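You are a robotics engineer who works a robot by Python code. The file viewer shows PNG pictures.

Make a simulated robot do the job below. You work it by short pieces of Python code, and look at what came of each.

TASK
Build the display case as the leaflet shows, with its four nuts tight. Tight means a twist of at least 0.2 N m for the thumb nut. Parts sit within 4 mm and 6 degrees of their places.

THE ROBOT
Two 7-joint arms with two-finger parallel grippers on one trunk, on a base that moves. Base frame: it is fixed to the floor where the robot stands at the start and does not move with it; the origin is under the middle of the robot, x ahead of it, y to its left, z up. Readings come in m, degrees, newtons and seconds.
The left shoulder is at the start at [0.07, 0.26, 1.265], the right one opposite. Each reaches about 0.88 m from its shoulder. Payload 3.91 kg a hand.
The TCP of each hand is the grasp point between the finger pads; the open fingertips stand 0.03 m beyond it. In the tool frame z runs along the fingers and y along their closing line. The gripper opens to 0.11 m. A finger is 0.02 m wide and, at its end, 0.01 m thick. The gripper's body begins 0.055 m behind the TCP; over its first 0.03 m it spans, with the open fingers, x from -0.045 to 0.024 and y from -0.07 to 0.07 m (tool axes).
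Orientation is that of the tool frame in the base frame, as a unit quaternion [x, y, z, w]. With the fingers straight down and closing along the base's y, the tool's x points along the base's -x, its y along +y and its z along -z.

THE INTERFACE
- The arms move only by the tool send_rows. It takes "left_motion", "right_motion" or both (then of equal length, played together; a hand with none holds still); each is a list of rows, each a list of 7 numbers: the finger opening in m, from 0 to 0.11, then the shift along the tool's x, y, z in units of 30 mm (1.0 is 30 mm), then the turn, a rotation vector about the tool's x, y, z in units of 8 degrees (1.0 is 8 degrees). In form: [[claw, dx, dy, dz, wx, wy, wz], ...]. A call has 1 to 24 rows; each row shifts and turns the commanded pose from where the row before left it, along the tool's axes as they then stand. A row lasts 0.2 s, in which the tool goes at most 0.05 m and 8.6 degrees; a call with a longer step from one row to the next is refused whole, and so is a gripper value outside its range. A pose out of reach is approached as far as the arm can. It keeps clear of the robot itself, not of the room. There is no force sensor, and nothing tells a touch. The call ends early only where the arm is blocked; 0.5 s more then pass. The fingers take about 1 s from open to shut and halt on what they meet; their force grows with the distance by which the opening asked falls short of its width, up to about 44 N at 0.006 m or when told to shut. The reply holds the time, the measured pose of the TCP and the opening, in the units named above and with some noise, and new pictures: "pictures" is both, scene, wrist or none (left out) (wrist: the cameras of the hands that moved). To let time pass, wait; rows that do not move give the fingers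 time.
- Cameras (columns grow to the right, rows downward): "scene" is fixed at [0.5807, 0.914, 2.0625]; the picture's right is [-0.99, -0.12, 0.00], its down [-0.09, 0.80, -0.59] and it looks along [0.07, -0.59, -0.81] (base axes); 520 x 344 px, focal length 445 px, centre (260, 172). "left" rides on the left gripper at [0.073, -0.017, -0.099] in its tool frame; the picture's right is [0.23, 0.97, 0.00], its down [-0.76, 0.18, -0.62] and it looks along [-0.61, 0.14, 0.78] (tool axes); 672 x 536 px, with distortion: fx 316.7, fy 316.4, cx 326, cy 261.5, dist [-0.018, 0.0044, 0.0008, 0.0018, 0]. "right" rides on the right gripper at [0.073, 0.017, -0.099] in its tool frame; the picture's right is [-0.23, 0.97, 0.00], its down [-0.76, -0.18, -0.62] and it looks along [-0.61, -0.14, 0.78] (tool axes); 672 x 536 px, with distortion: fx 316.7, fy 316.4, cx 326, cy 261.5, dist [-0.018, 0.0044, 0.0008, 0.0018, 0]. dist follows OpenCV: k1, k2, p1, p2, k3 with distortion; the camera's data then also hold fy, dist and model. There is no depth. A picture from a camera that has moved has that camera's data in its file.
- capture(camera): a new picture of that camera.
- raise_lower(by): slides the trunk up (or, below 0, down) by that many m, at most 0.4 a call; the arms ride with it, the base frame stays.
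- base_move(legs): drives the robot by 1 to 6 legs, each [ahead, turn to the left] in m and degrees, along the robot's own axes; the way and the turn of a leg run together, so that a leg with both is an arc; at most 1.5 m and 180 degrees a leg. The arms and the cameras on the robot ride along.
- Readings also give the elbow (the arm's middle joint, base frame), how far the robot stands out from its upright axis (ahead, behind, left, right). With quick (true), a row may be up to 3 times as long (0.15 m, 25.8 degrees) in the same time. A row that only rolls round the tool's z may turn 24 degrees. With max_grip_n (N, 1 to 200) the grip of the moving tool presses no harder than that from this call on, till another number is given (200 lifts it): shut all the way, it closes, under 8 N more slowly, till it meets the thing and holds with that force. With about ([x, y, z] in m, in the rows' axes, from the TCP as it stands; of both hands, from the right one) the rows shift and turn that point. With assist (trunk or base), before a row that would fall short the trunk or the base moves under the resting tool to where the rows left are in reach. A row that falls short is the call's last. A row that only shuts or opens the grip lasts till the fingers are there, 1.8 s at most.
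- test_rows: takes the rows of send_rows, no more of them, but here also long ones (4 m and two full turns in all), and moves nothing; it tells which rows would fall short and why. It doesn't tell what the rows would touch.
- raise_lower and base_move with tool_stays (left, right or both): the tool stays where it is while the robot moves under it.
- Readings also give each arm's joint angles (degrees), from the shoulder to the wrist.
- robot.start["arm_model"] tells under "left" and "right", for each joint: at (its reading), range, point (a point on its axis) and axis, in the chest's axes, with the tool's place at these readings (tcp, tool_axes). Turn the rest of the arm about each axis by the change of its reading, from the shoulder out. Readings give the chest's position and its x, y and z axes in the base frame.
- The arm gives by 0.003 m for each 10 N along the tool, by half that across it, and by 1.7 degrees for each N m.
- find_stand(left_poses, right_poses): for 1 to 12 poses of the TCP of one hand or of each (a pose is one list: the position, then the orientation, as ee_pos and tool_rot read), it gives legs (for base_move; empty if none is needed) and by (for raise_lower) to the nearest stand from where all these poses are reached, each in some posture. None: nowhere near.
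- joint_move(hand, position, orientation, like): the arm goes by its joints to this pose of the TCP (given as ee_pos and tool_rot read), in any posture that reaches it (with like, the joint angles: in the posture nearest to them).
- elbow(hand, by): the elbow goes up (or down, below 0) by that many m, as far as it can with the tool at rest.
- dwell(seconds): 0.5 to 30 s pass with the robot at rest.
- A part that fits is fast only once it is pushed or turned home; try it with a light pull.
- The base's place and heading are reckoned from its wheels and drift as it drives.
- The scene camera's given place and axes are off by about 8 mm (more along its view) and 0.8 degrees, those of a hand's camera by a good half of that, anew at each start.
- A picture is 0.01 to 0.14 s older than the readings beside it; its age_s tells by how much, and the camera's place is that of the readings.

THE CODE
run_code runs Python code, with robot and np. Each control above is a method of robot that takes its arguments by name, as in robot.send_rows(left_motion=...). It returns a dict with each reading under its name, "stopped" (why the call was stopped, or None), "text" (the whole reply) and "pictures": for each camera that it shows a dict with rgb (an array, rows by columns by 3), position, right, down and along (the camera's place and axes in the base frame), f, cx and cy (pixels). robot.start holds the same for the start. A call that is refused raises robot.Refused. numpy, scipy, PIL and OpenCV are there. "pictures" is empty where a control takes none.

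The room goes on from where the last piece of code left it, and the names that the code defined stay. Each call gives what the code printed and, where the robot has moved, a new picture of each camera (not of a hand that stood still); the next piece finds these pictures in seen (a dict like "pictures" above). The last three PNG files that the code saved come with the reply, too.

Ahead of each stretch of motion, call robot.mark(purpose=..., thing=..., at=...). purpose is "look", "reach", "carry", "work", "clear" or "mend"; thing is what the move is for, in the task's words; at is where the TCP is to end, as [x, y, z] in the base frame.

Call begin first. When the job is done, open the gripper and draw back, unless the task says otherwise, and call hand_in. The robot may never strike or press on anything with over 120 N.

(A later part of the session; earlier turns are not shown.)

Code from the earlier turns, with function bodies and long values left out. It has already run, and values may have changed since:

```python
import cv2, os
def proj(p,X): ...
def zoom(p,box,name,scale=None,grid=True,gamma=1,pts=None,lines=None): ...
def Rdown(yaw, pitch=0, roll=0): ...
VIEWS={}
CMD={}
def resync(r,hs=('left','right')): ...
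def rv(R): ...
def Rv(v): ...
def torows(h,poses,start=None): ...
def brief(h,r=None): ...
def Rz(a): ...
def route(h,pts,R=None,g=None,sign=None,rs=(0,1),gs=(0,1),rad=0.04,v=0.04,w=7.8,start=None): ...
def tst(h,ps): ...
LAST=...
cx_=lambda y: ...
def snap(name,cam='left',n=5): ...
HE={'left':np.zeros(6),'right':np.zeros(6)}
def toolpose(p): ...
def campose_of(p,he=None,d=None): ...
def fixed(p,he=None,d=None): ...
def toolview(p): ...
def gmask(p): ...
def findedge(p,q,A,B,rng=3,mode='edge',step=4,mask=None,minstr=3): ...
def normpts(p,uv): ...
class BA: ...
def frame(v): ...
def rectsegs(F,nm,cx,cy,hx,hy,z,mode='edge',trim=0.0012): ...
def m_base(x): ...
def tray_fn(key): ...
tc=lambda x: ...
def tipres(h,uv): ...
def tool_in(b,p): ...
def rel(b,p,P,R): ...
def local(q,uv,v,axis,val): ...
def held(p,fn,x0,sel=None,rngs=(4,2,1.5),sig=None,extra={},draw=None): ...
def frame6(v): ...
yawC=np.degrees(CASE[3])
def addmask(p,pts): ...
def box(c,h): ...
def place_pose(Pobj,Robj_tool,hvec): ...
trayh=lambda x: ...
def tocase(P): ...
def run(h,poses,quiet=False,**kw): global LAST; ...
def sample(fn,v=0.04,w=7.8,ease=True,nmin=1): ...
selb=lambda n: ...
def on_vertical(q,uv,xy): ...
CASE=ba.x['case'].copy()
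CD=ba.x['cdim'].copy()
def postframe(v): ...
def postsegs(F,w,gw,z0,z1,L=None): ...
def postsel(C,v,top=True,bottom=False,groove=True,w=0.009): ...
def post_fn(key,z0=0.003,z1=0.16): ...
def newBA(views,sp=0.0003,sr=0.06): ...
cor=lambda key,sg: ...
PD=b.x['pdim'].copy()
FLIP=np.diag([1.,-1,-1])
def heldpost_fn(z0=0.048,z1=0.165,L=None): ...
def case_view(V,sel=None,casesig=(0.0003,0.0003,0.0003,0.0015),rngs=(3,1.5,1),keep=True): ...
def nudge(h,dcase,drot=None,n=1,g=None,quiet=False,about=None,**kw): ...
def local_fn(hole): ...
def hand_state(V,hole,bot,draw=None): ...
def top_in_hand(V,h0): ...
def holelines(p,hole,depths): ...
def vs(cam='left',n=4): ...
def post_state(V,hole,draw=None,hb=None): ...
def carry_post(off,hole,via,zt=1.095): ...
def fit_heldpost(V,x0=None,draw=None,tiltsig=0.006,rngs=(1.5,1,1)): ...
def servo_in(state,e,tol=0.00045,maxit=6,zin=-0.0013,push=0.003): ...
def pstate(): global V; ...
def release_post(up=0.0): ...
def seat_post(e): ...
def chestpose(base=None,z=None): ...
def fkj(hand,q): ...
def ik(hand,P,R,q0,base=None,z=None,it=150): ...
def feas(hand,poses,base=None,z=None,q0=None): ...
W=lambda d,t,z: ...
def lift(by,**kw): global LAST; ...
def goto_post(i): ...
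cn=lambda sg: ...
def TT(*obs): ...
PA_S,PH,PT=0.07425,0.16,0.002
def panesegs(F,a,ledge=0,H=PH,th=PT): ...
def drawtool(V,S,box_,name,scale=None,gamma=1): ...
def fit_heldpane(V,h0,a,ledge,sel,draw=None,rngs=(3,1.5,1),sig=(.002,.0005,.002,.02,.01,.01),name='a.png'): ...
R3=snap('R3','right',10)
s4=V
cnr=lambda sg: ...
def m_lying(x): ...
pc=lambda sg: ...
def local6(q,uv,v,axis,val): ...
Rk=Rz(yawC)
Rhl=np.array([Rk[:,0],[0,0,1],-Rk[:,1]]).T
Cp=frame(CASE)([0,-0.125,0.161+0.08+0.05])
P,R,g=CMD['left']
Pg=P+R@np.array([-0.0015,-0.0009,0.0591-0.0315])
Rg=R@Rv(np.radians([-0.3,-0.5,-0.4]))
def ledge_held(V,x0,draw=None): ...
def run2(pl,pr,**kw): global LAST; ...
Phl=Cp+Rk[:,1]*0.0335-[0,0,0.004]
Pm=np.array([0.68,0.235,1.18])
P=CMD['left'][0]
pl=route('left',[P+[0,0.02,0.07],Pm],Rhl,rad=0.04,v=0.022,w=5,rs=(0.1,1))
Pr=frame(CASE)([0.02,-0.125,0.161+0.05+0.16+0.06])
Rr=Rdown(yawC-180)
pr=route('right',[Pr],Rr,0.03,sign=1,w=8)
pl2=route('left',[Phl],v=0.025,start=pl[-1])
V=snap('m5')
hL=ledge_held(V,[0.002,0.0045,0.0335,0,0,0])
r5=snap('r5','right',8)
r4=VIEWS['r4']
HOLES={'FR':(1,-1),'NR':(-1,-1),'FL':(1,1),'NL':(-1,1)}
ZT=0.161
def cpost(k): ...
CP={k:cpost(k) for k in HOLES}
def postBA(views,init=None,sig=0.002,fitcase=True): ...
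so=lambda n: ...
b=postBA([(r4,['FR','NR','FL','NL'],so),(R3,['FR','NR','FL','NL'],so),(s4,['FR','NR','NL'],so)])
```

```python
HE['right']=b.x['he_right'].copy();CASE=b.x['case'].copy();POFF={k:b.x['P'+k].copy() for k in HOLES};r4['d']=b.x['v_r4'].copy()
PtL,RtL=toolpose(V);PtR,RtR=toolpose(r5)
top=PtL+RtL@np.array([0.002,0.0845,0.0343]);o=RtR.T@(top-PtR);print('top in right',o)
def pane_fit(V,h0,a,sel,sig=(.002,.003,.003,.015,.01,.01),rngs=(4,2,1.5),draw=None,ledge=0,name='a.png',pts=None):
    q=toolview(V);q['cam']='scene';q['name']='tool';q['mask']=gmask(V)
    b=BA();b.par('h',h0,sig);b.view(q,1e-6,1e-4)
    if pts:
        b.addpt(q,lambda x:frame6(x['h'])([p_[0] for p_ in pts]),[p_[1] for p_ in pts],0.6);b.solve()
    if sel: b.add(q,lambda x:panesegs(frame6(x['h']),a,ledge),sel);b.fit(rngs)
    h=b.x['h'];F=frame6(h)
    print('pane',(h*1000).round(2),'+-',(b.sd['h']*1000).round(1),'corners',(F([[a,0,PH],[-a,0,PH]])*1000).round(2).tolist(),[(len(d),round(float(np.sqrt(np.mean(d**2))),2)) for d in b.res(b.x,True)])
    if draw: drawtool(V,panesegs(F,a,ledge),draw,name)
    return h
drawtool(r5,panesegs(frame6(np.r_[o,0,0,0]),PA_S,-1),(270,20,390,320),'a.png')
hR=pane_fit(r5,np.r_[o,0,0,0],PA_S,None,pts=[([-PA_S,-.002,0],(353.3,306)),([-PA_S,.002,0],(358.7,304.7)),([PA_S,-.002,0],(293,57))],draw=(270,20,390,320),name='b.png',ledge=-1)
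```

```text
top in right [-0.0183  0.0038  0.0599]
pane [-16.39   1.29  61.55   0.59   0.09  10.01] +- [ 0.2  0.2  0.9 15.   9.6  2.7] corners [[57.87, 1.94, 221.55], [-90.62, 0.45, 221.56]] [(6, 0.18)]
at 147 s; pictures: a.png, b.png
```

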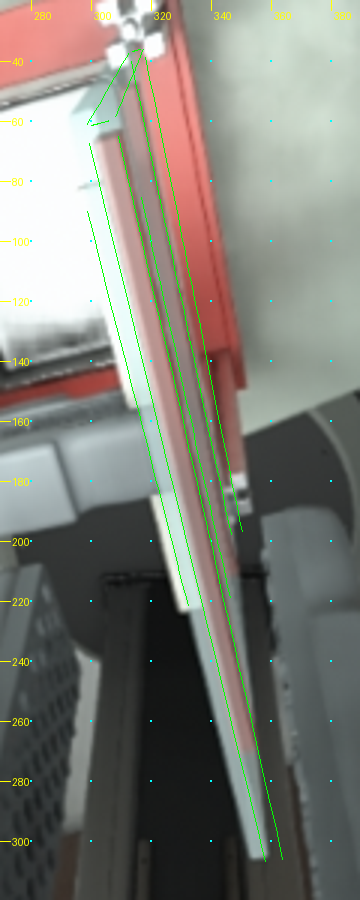

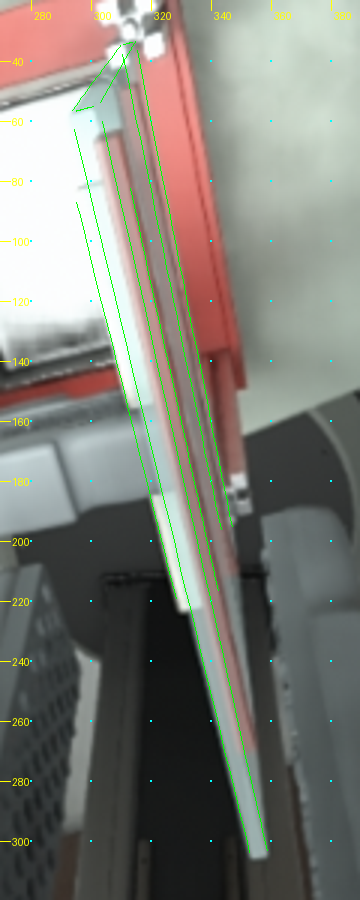

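```python
P,R,g=CMD['right'];Pg=P+R@np.array([0.0036,0.0015,0.0785]);Rg=R@Rv([0,0,0.008])
run('right',route('right',[Pg],Rg,0.024,v=0.025,rs=(0,.4)))
r6=snap('r6','right',8);drawtool(r6,panesegs(frame6([-0.02,0,-0.017,0,0,0]),PA_S,-1),(240,20,400,350),'a.png')
```

```text
right t 149.2 pos [0.5652, -0.1117, 1.2361] err mm [1.2 0.3 0.4] deg [-0.22  0.05 -0.11] grip 0.0245 q [115.5, 0.2, -114.7, 87.9, -66.5, 26.3, -11.1] chest z 1.4152 
    cam-cmd [ 1.7 -2.4  1.6] [-0.22  0.07 -0.23]
r6 cam-cmd [ 1.6 -2.3  1.7] [-0.22  0.07 -0.23]
at 149 s; pictures: scene, right, a.png
```

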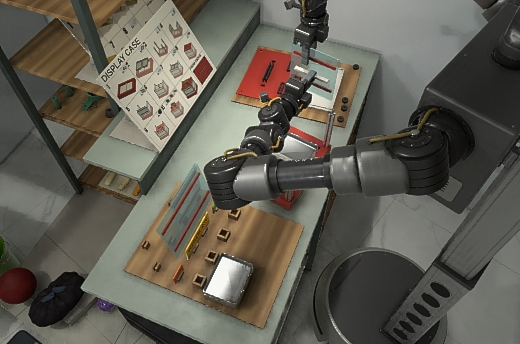

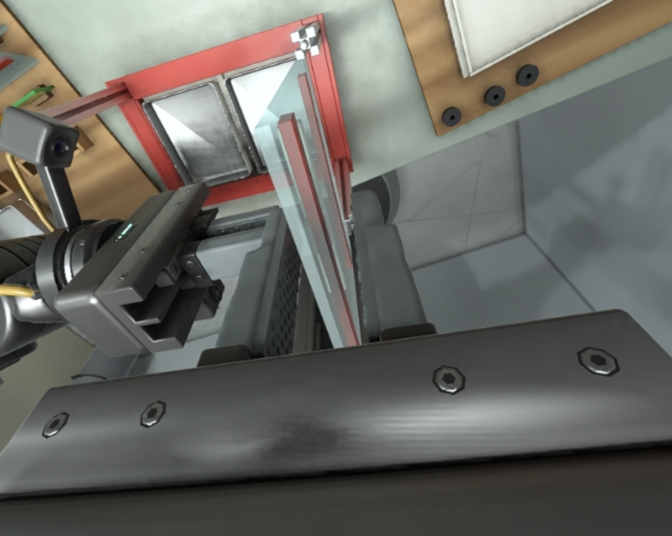

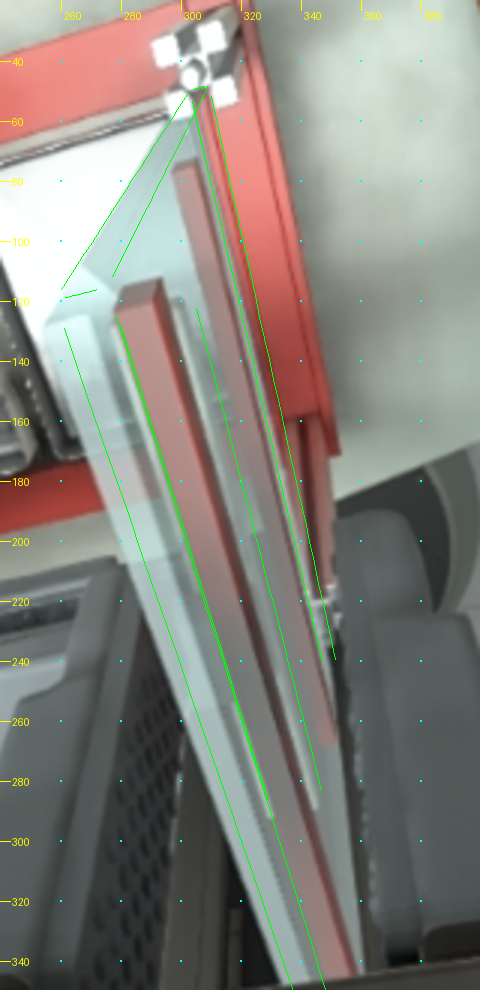

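```python
P,R,g=CMD['right'];P=P+R@np.array([-0.001,-0.0017,0])
run('right',[(P,R,0.02),(P,R,0.0),(P,R,0.0),(P,R,0.0)])
P,R,g=CMD['left'];tgt=P+Rk[:,1]*0.11+Rk[:,0]*0.03
robot.mark(purpose='clear',thing='side pane',at=list(map(float,tgt)))
if LAST['right_grip_width']>0.002:
    run('left',[(P,R,0.025)]*2+route('left',[P+Rk[:,1]*0.03,tgt],R,0.025,v=0.03,start=(P,R,0.025)))
    r7=snap('r7','right',10);m6=snap('m6','left',8)
    drawtool(r7,panesegs(frame6([-0.021,0,-0.017,0,0,0]),PA_S,-1),(240,20,380,220),'a.png');zoom(m6,(60,0,560,330),'b.png')
```

```text
right t 150.3 pos [0.564, -0.1106, 1.2362] err mm [ 0.2 -0.6  0.5] deg [-0.11  0.03 -0.  ] grip 0.0034 q [115.4, 0.2, -114.5, 88.2, -66.5, 26.1, -10.8] chest z 1.4152 
    cam-cmd [ 0.7 -0.6 -0. ] [-0.14  0.01 -0.2 ]
left t 153.1 pos [0.6289, 0.0158, 1.1696] err mm [-3.4 -0.3 -0.6] deg [-0.13 -0.22 -0.02] grip 0.025 q [67.9, 49.3, -106.4, 103.1, 17.8, 28.5, -24.3] chest z 1.4137 
    cam-cmd [-3.1 -1.9 -0.8] [-0.05 -0.13 -0.07]
r7 cam-cmd [ 0.5 -0.1 -0.3] [-0.25  0.03 -0.27]
m6 cam-cmd [-3.  -2.  -0.6] [-0.05 -0.13 -0.07]
at 153 s; pictures: scene, right, left, a.png, b.png
```

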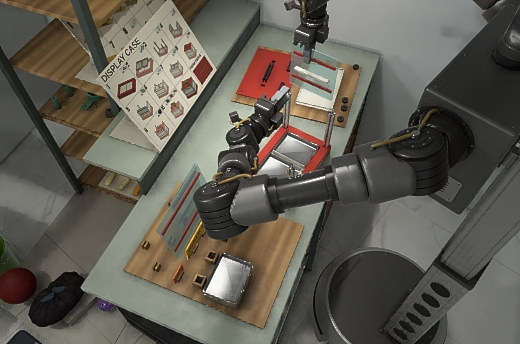

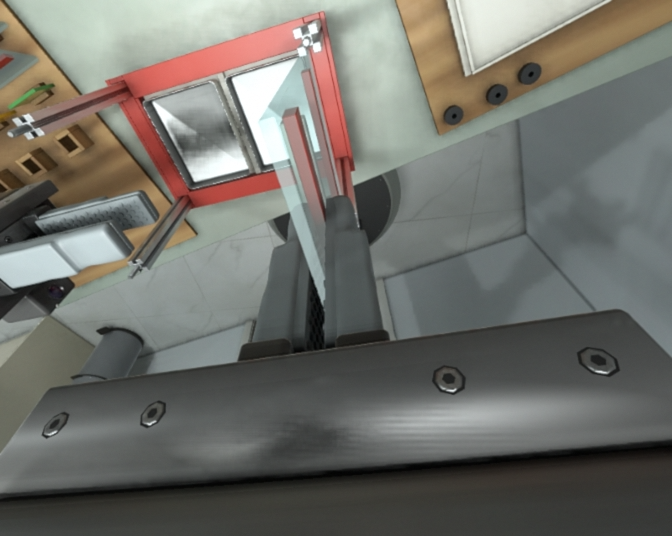

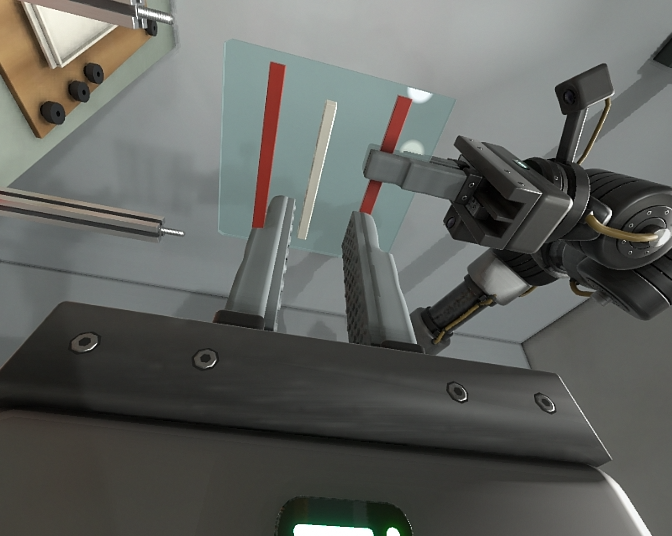

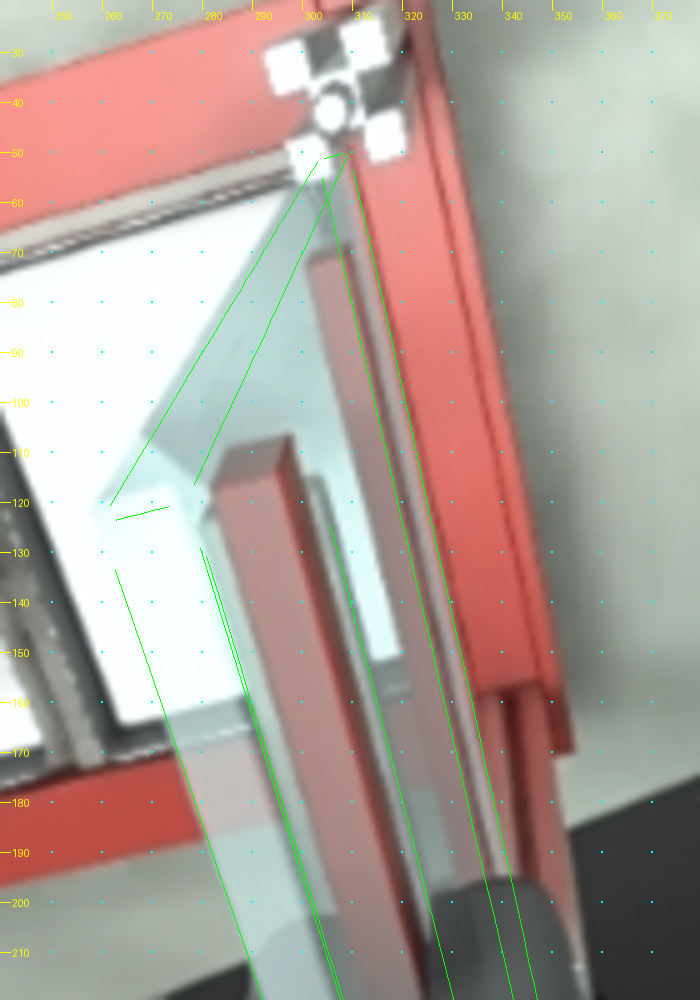

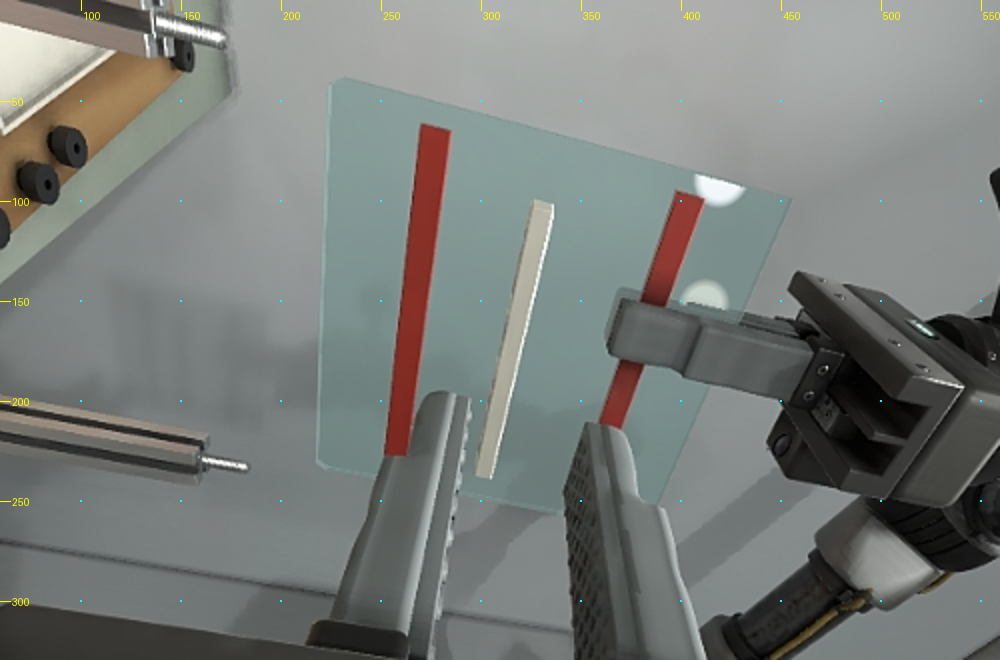

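```python
SV=np.array([0.0305,0.041]);STH=0.0021
def panesegs2(F,a,ledge=0,sv=None,H=PH,th=PT):
    sv=SV if sv is None else sv;S=[];ch=0.005;sl=a-0.006
    for s_,n in((1,'+'),(-1,'-')):
        S.append(('top'+n,F([-a+.002,s_*th,0]),F([a-.002,s_*th,0]),'edge'))
        S.append(('bot'+n,F([-a+ch+.001,s_*th,H]),F([a-ch-.001,s_*th,H]),'edge'))
        S.append(('end'+n,F([a,s_*th,.003]),F([a,s_*th,H-ch-.001]),'edge'))
        S.append(('rear'+n,F([-a,s_*th,.003]),F([-a,s_*th,H-ch-.001]),'edge'))
        for i,z in enumerate((sv[0],sv[1],H-sv[1],H-sv[0])): S.append(('s%d%s'%(i,n),F([-sl+.002,s_*STH,z]),F([sl-.002,s_*STH,z]),'edge'))
        for i,(u_,z0,z1) in enumerate(((sl,sv[0],sv[1]),(sl,H-sv[1],H-sv[0]),(-sl,sv[0],sv[1]),(-sl,H-sv[1],H-sv[0]))): S.append(('u%d%s'%(i,n),F([u_,s_*STH,z0+.001]),F([u_,s_*STH,z1-.001]),'edge'))
    S.append(('lowend',F([sl,-.0013,H-sv[0]]),F([sl,.0013,H-sv[0]]),'edge'));S.append(('upend',F([sl,-.0013,sv[1]]),F([sl,.0013,sv[1]]),'edge'))
    if ledge:
        S.append(('lout',F([-0.05,ledge*0.014,0.08]),F([0.052,ledge*0.014,0.08]),'edge'))
        S.append(('lend',F([0.054,ledge*0.004,0.088]),F([0.054,ledge*0.013,0.088]),'edge'))
    return S
def held_world(VH,key='h'):
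    P0,R0_=toolpose(VH);n='v_'+VH['name']
    def Fw(x):
        d=x[n];R=Rv(d[3:])@R0_;P=P0+d[:3];F=frame6(x[key]);return lambda X:F(X)@R.T+P
    return Fw
def pane_state(VH,VO,h0,hsig,a,ledge,selH,selO,postsH,postsO,pair,draw=None,rngs=(3,1.5,1),fitsv=False,selB=None):
    views=[(VH,postsH,selB or so)]+([(VO,postsO,None)] if VO is not None else [])
    for V_,_,_ in views: V_.pop('mask',None);V_['mask']=gmask(V_)
    b=postBA([(v_[0],[],None) for v_ in views],POFF,0.0003);b.par('h',h0,hsig);b.par('sv',SV,0.001 if fitsv else 1e-6)
    Fw=held_world(VH);fn=lambda x:panesegs2(Fw(x),a,ledge,x['sv'])
    for V_,ks,bs in views:
        W_=dict(V_);W_['mask']=V_['mask'].copy();q=b.posed(V_)
        hull=proj(q,Fw(b.x)(box([0,ledge*0.005,PH/2+.004],[a,0.003+abs(ledge)*.005,PH/2-.004])))
        if V_ is VH: hull=proj(q,Fw(b.x)(box([0.25*a,0,PH/2],[0.75*a,0.003,PH/2])))
        cv2.fillConvexPoly(W_['mask'],cv2.convexHull(np.clip(hull,-3000,3000).round().astype(np.int32)),1)
        if bs: b.add(W_,m_base,bs)
        for k in ks: b.add(W_,CP[k][1],postsel(q['position'],CP[k][0](b.x)))
        V_['twin']=W_
    b.add(VH,fn,selH)
    if VO is not None: b.add(VO,fn,selO)
    b.fit(rngs);F=Fw(b.x);c=b.x['case'];Rk_=Rz(np.degrees(c[3]));tc_=lambda X:(np.array(X)-c[:3])@Rk_
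    A,B_=tc_(F([[a,0,PH],[-a,0,PH]]));T=tc_(F([0,0,0]));pa,pb=[tc_(CP[k][0](b.x)[:3]) for k in pair]
    ax=(pa-pb);ax[2]=0;ax/=np.linalg.norm(ax);mid=(A+B_)/2;e=mid-(pa+pb)/2
    d=A-B_;yaw=np.degrees(np.arctan2(np.cross(ax,d)[2],ax@d));upv=(T-mid)/PH;rot=np.degrees(np.cross([0,0,1],upv));rot[2]=yaw
    print('bottom-posts mm',(e*1000).round(2),'rot deg',rot.round(2),'| h',(b.x['h']*1000).round(1),'res',[round(float(np.sqrt(np.mean(d**2))),2) for d in b.res(b.x,True)])
    if draw:
        for (V_,_,_),bx,nm in zip(views,draw,('a.png','b.png')):
            q=b.posed(V_);L=[];U=[]
            for pp,f_,sel,sg in b.items:
                if pp['name']==V_['name']:
                    for n_,A_,B2,m_ in f_(b.x):
                        if sel is None or (sel(n_) if callable(sel) else n_ in sel):
                            X=np.linspace(A_,B2,12);ok=(X-q['position'])@q['along']>0.03
                            if ok.sum()>1: L.append(proj(q,X[ok]))
            U=np.vstack([o[5] for o in b.obs if o[0]['name']==V_['name']]);zoom(V_,bx,nm,lines=L,pts=U)
    return e,rot,b
selO=['bot-','end+','top-','rear-','s2-','s3-','s0-','s1-','u0-','u1-','u3-']
selH=['s2-','s3+','s0-','s1+','lowend','upend','bot+']
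e,rot,b=pane_state(r7,m6,[-0.02,0,-0.017,0,0,0],[.002,.0003,.002,.003,.01,.003],PA_S,-1,selH,selO,['FR','FL','NL'],['FR','NR'],('FR','NR'),draw=[(250,10,370,220),(60,0,480,280)],fitsv=True,rngs=(5,3,1.5,1))
b.report(['h','sv','v_r7','v_m6','PFR','PNR'])
```

```text
bottom-posts mm [ 2.91 -0.17 48.85] rot deg [-0.26 -0.26 -0.61] | h [-21.4  -0.4 -17.2  -1.8   4.4  -2.1] res [0.19, 0.18, 0.21, 0.26, 0.29, 0.17, 0.28, 0.2]
h [-21.36  -0.36 -17.17  -1.75   4.45  -2.11] +- [0.15 0.15 0.43 1.16 1.45 2.08]
sv [31.1  41.29] +- [0.16 0.15]
v_r7 [ 0.13 -0.91  0.24  1.91  0.43 -0.53] +- [0.42 0.42 0.38 1.05 0.98 1.42]
v_m6 [ 0.3   1.33 -0.61  0.08 -2.89  0.14] +- [0.42 0.46 0.38 1.39 1.39 1.82]
PFR [-0.13 -0.18 -0.15  2.85] +- [0.2  0.21 0.24 8.13]
PNR [-0.2  -0.18  0.01  3.7 ] +- [ 0.25  0.27  0.25 12.06]
[('r7', 86, 0.19), ('r7', 22, 0.18), ('r7', 106, 0.21), ('r7', 120, 0.26), ('m6', 24, 0.29), ('m6', 142, 0.17), ('r7', 57, 0.28), ('m6', 83, 0.2)]
at 153 s; pictures: a.png, b.png
```

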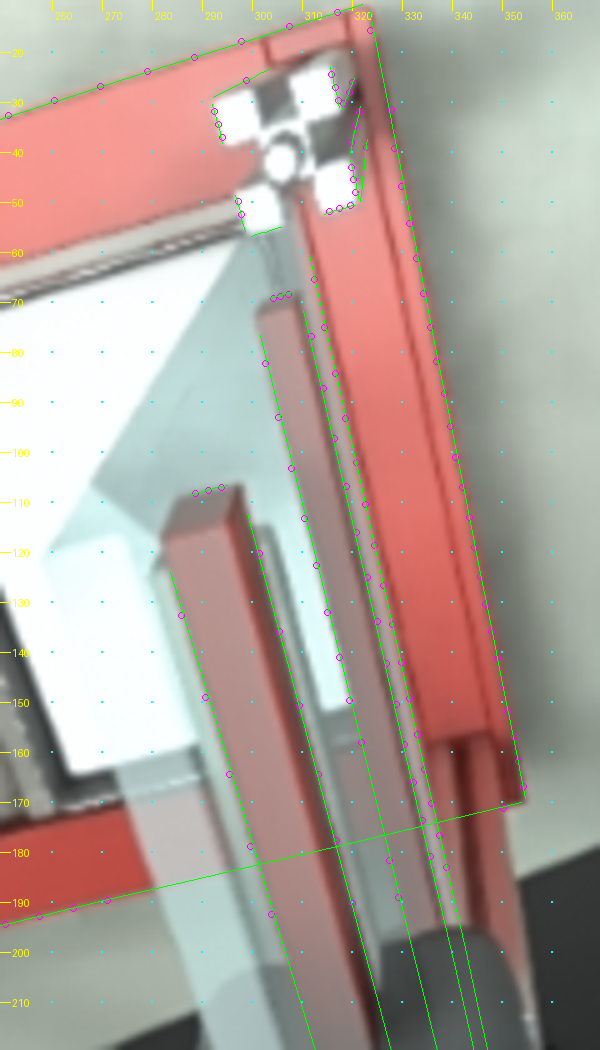

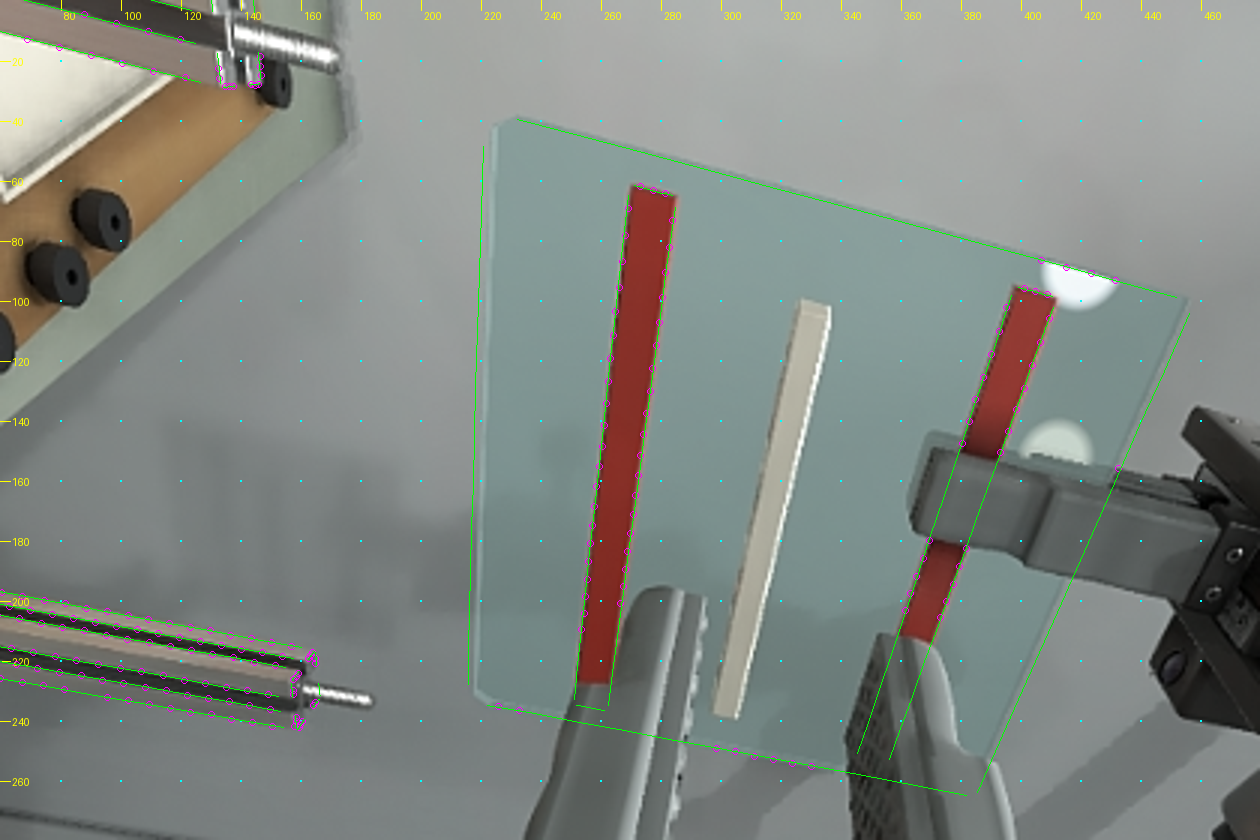

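```python
SV=b.x['sv'].copy();hR=b.x['h'].copy();botR=frame6(hR)([0,0,PH])
robot.mark(purpose='carry',thing='side pane',at=list(map(float,frame(CASE)([0.021,-0.125,0.143]))))
def shift(h,dcase,drot,about,v=0.012,lead=0.5,**kw):
    """sideways and turn corrections in the first part of the descent"""
    P,R,g=CMD[h];Rk=Rz(np.degrees(CASE[3]));d=Rk@np.array(dcase,float);w_=Rk@np.radians(drot)
    def fn(s):
        u=min(1,s/lead);R2=Rv(w_*u)@R;return (P+np.array([d[0]*u,d[1]*u,d[2]*s])+(R-R2)@np.array(about),R2,g)
    return run(h,sample(fn,v) if np.linalg.norm(d)>0.006 else [fn(1.0)],**kw)
shift('right',[-e[0],-e[1],-(e[2]-0.004)],-rot,botR)
def st(draw=None):
    global VH,VO,b,rot
    VH=vs('right',6);VO=vs('left',5)
    e,rot,b=pane_state(VH,VO,hR,[.0002,.0002,.0003,.001,.001,.001],PA_S,-1,selH,[n for n in selO if n not in('bot-','top-')],['FR','FL','NL'],['FR','NR'],('FR','NR'),draw=draw)
    return e
e=st([(270,10,360,120),(100,0,300,270)])
```

```text
right t 155.3 pos [0.5614, -0.109, 1.1913] err mm [-0.3  0.2  0.5] deg [-0.09 -0.07  0.33] grip 0.0034 q [110.9, 0.4, -115.7, 89.3, -64.5, 21.4, -10.7] chest z 1.4137 
    cam-cmd [-1.  -0.3  1.8] [-0.17 -0.02  0.26]
bottom-posts mm [-0.43 -0.16  5.94] rot deg [ 0.15 -0.03  0.43] | h [-21.4  -0.4 -17.2  -1.7   4.5  -2.3] res [0.18, 0.31, 0.22, 0.21, 0.29, 0.14, 0.31, 0.29]
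at 155 s; pictures: scene, right, a.png, b.png
```

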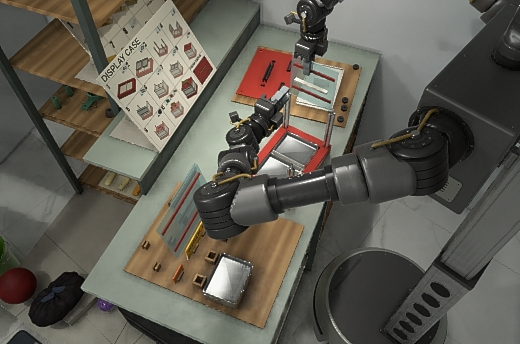

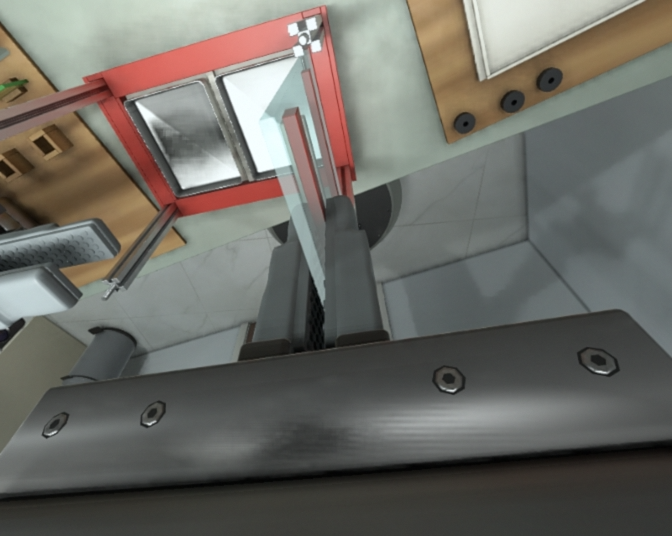

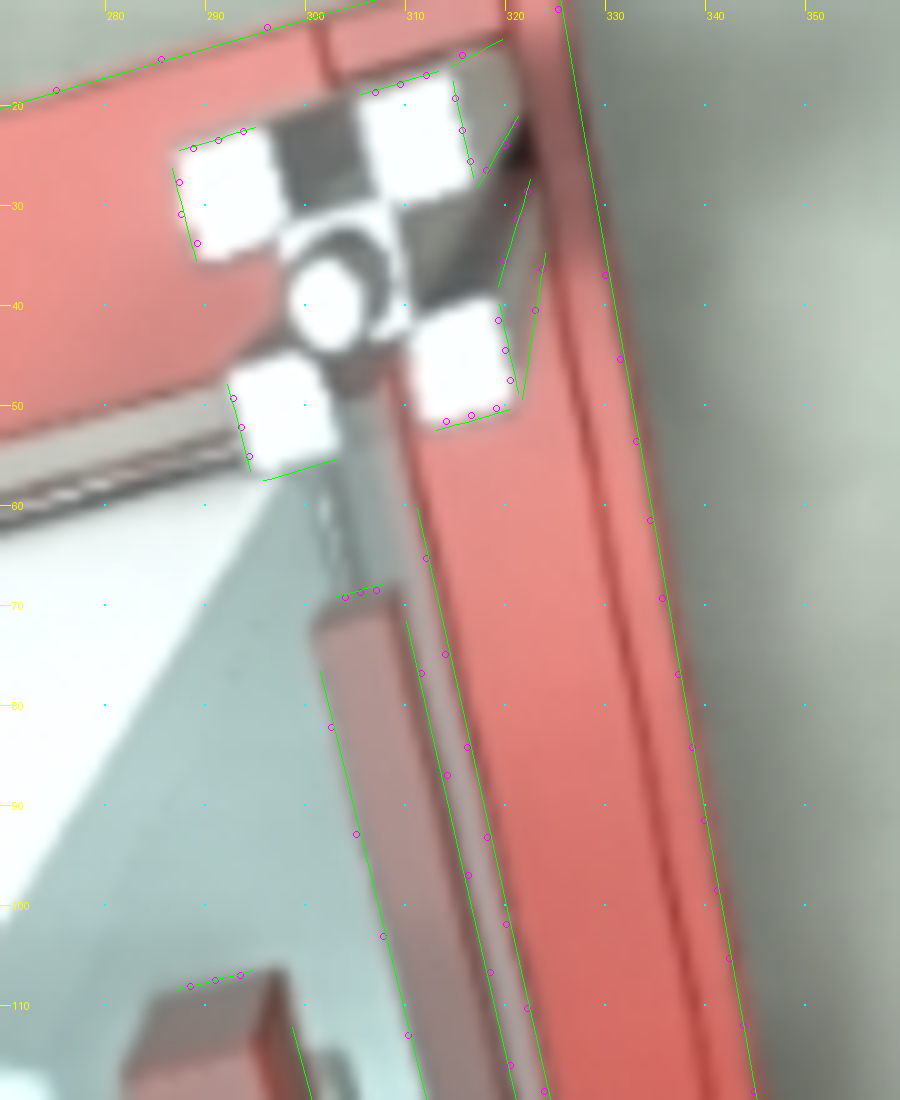

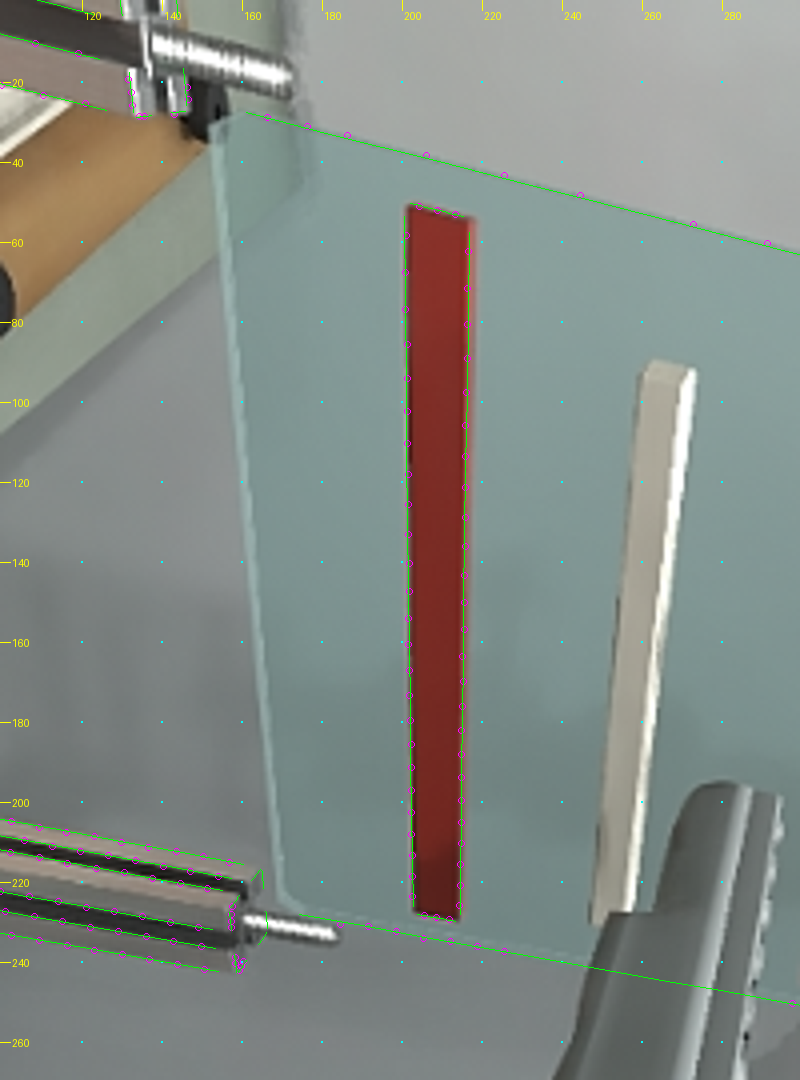

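```python
def servo_pane(h,st,e,bot,toly=0.0005,maxit=5):
    for it in range(maxit):
        if e[2]<-0.0075: return e
        lat=abs(e[1] if LATAX==1 else e[0])+abs(np.radians(rot[2]))*PA
        ok=lat<toly and abs(e[0] if LATAX==1 else e[1])<0.0012 and e[2]<0.003
        if ok: shift(h,[-e[0]*.6,-e[1]*.6,-(e[2]+0.011)],[0,0,-rot[2]*.5],bot,v=0.006,quiet=True)
        else: shift(h,[-e[0]*.85,-e[1]*.85,-max(e[2]*0.8,0.0005)],[0,0,-rot[2]*.8],bot,quiet=True)
        e=st()
        if ok and e[2]>-0.0075: print('did not enter');return e
    return e
LATAX=1;PA=PA_S
e=servo_pane('right',st,e,botR,maxit=3);brief('right')
zoom(VH,(270,10,360,120),'a.png');zoom(VO,(100,0,300,270),'b.png')
```

```text
bottom-posts mm [0.97 0.31 1.63] rot deg [ 0.15 -0.07 -0.05] | h [-21.4  -0.4 -17.2  -1.7   4.5  -2.3] res [0.24, 0.33, 0.2, 0.22, 0.2, 0.15, 0.31, 0.23]
bottom-posts mm [-1.06  0.44 -9.49] rot deg [ 0.01 -0.09 -0.11] | h [-21.3  -0.3 -17.6  -1.7   4.5  -2.3] res [0.23, 0.24, 0.2, 0.21, 0.21, 0.18, 0.29, 0.32]
right t 157.0 pos [0.561, -0.1084, 1.1755] err mm [-0.4  0.9  2.1] deg [-0.12 -0.18  0.06] grip 0.0034 q [109.0, 0.1, -116.3, 89.1, -63.8, 19.6, -10.1] chest z 1.4136
at 157 s; pictures: scene, right, a.png, b.png
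```

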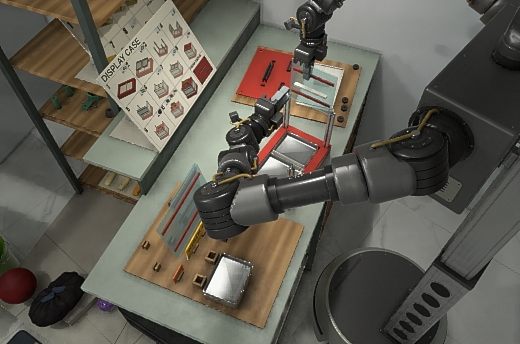

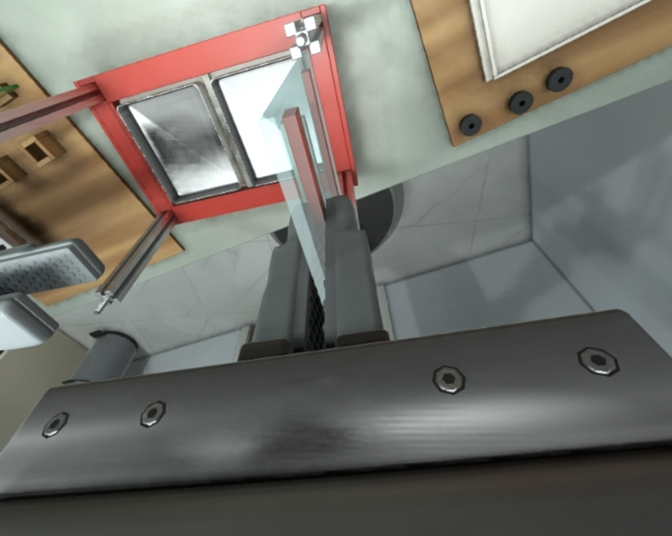

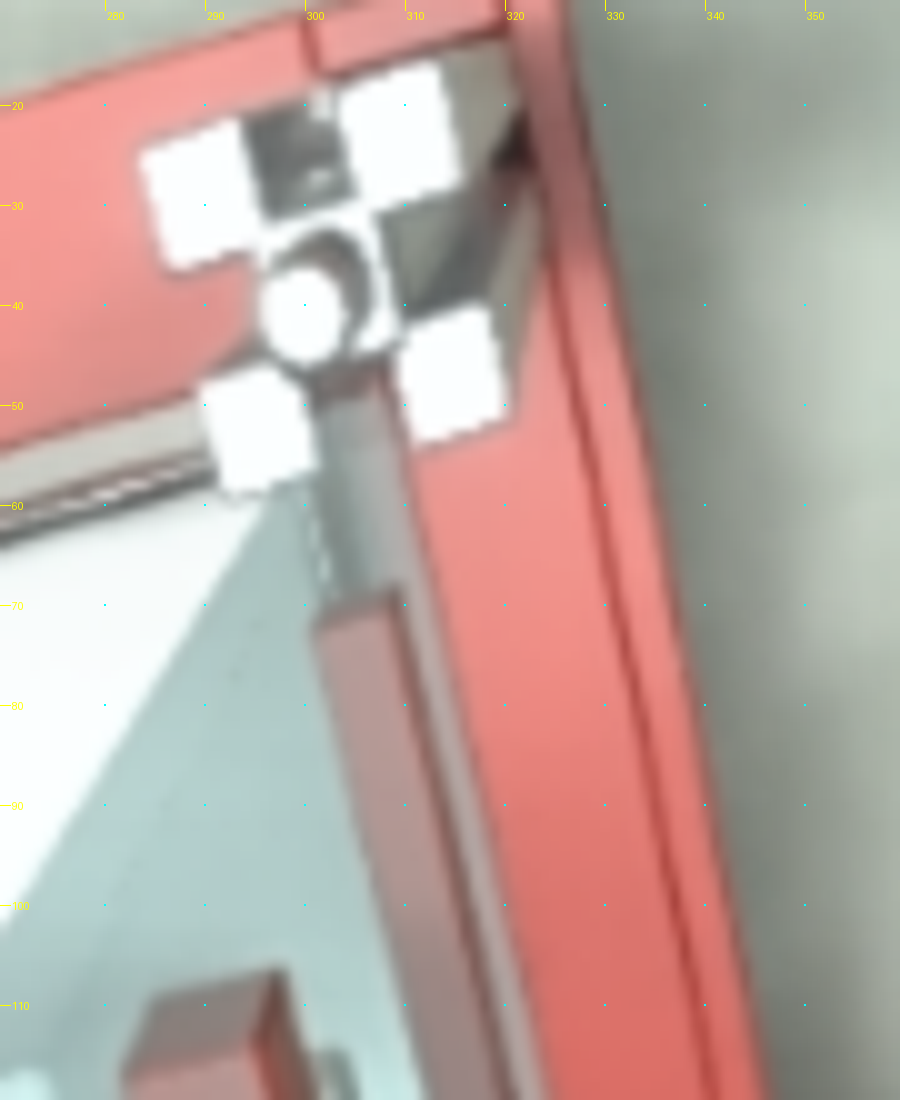

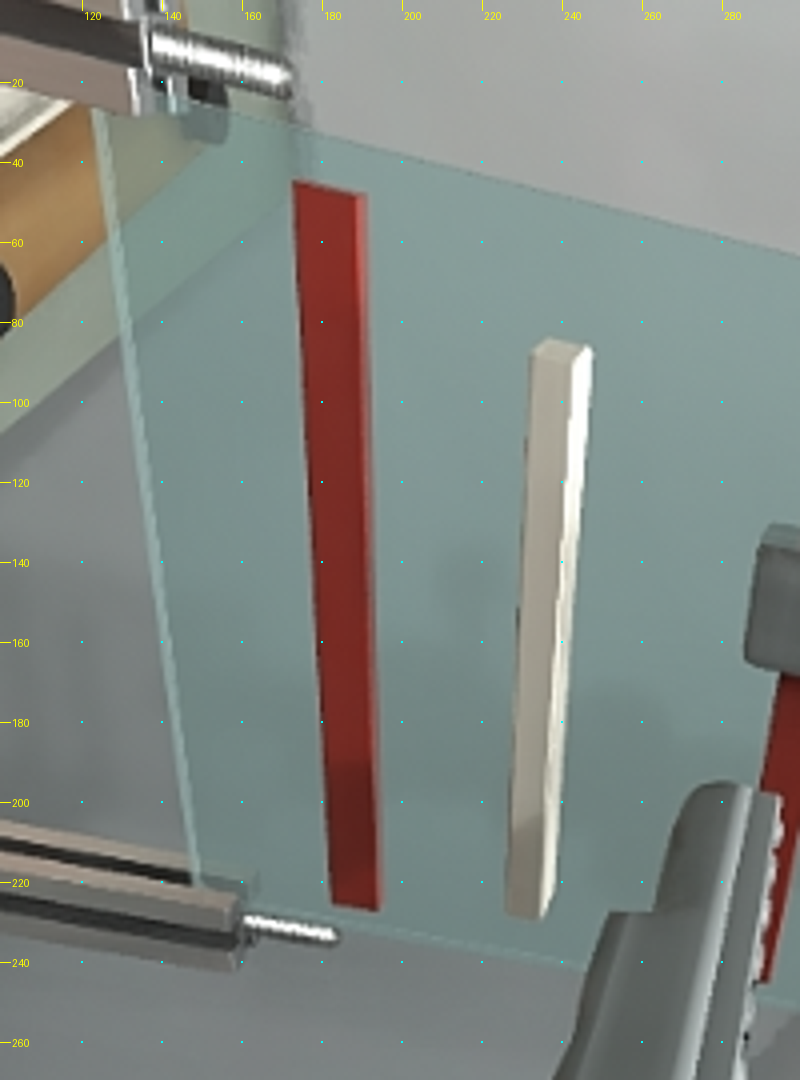

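```python
robot.mark(purpose='work',thing='side pane',at=list(map(float,CMD['right'][0]-[0,0,0.152])))
shift('right',[0.0008,-0.0003,-0.146],[0,0,0],botR,v=0.018,lead=0.2)
VH=vs('right',6);VO=vs('left',5)
e,rot,b=pane_state(VH,VO,hR,[.0005,.0002,.001,.002,.002,.001],PA_S,-1,selH,['end+','s0-','s1-','u0-','top-'],['FL','NL'],['FR','NR'],('FR','NR'),draw=[(100,0,420,300),(0,0,300,300)])
```

```text
right t 159.5 pos [0.5622, -0.1097, 1.0287] err mm [0.2 0.2 1.3] deg [-0.12 -0.18 -0.05] grip 0.0034 q [93.2, -3.3, -124.5, 79.9, -56.1, 9.1, -14.2] chest z 1.4149 
    cam-cmd [-0.1  0.4  0.4] [-0.13 -0.06 -0.07]
bottom-posts mm [   0.02    0.39 -158.97] rot deg [-0.   -0.01 -0.06] | h [-21.   -0.4 -17.1  -2.5   4.4  -2.1] res [0.18, 0.15, 0.27, 0.2, 0.27, 0.18]
at 160 s; pictures: scene, right, a.png, b.png
```

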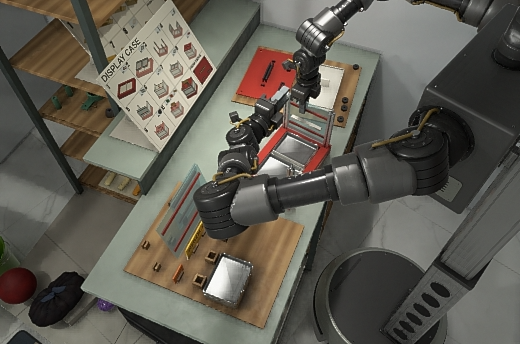

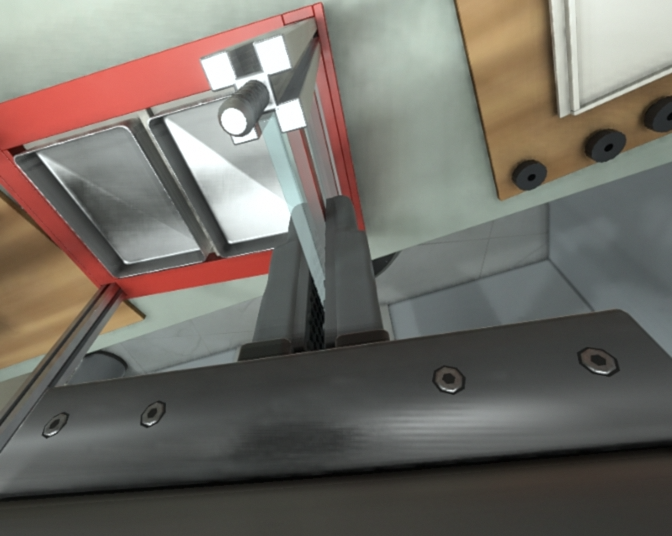

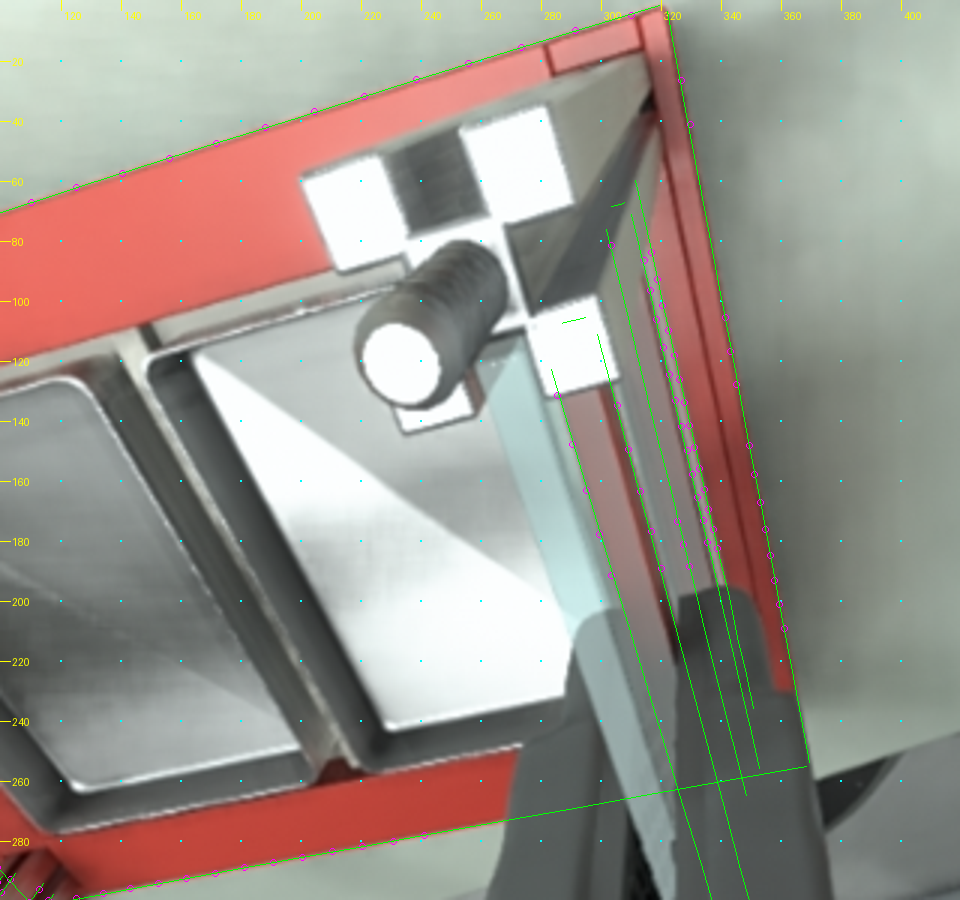

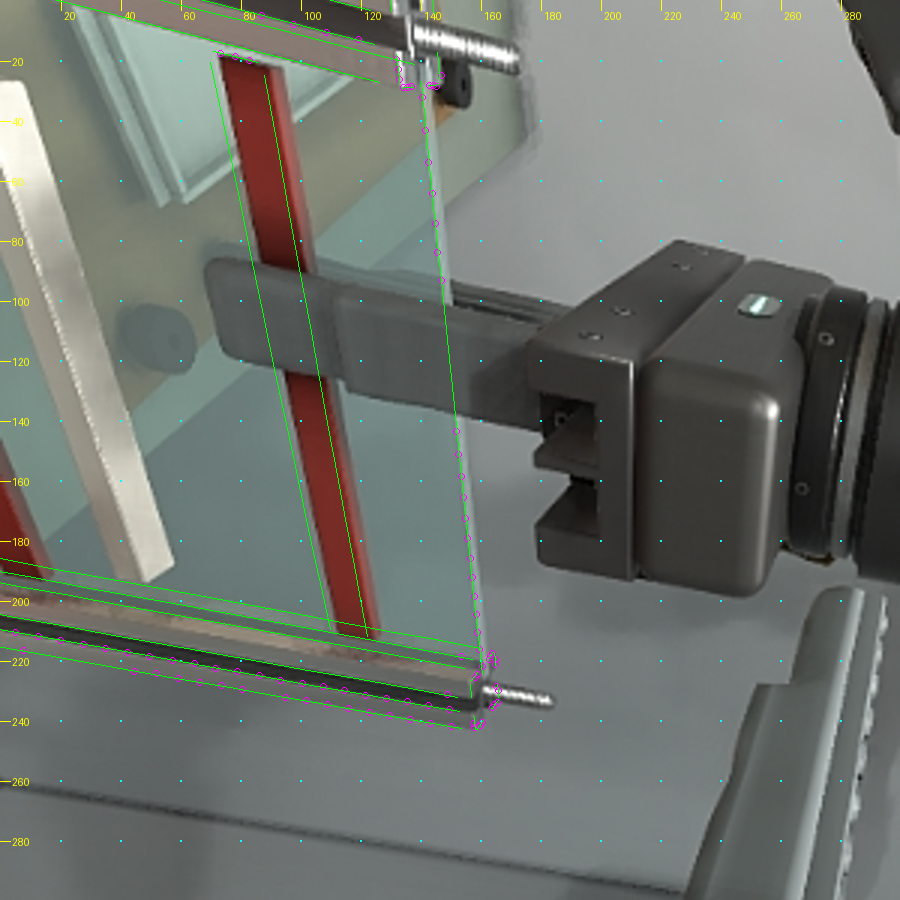

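```python
shift('right',[0,0,-0.0085],[0,0,0],botR,v=0.006)
VH=vs('right',6);VO=vs('left',5)
e,rot,b=pane_state(VH,VO,hR,[.0005,.0002,.001,.002,.002,.001],PA_S,-1,['s0-','s1+','bot+'],['s0-','s1-','u0-'],['FL','NL'],['FR','NR'],('FR','NR'),draw=[(100,0,420,300),(0,0,300,300)],rngs=(5,3,1.5))
```

```text
right t 160.6 pos [0.5619, -0.1091, 1.025] err mm [-0.1  0.8  6.1] deg [-0.21 -0.04 -0.05] grip 0.0034 q [92.7, -3.5, -124.8, 79.1, -56.0, 9.2, -14.7] chest z 1.4147 
    cam-cmd [-0.2 -0.6  5.5] [-0.22  0.02  0.04]
bottom-posts mm [   0.24   -0.09 -160.55] rot deg [-0.06 -0.04 -0.07] | h [-21.   -0.3 -18.2  -2.4   4.7  -2. ] res [0.38, 0.16, 0.29, 0.36, 0.23, 0.32]
at 161 s; pictures: scene, a.png, b.png
```

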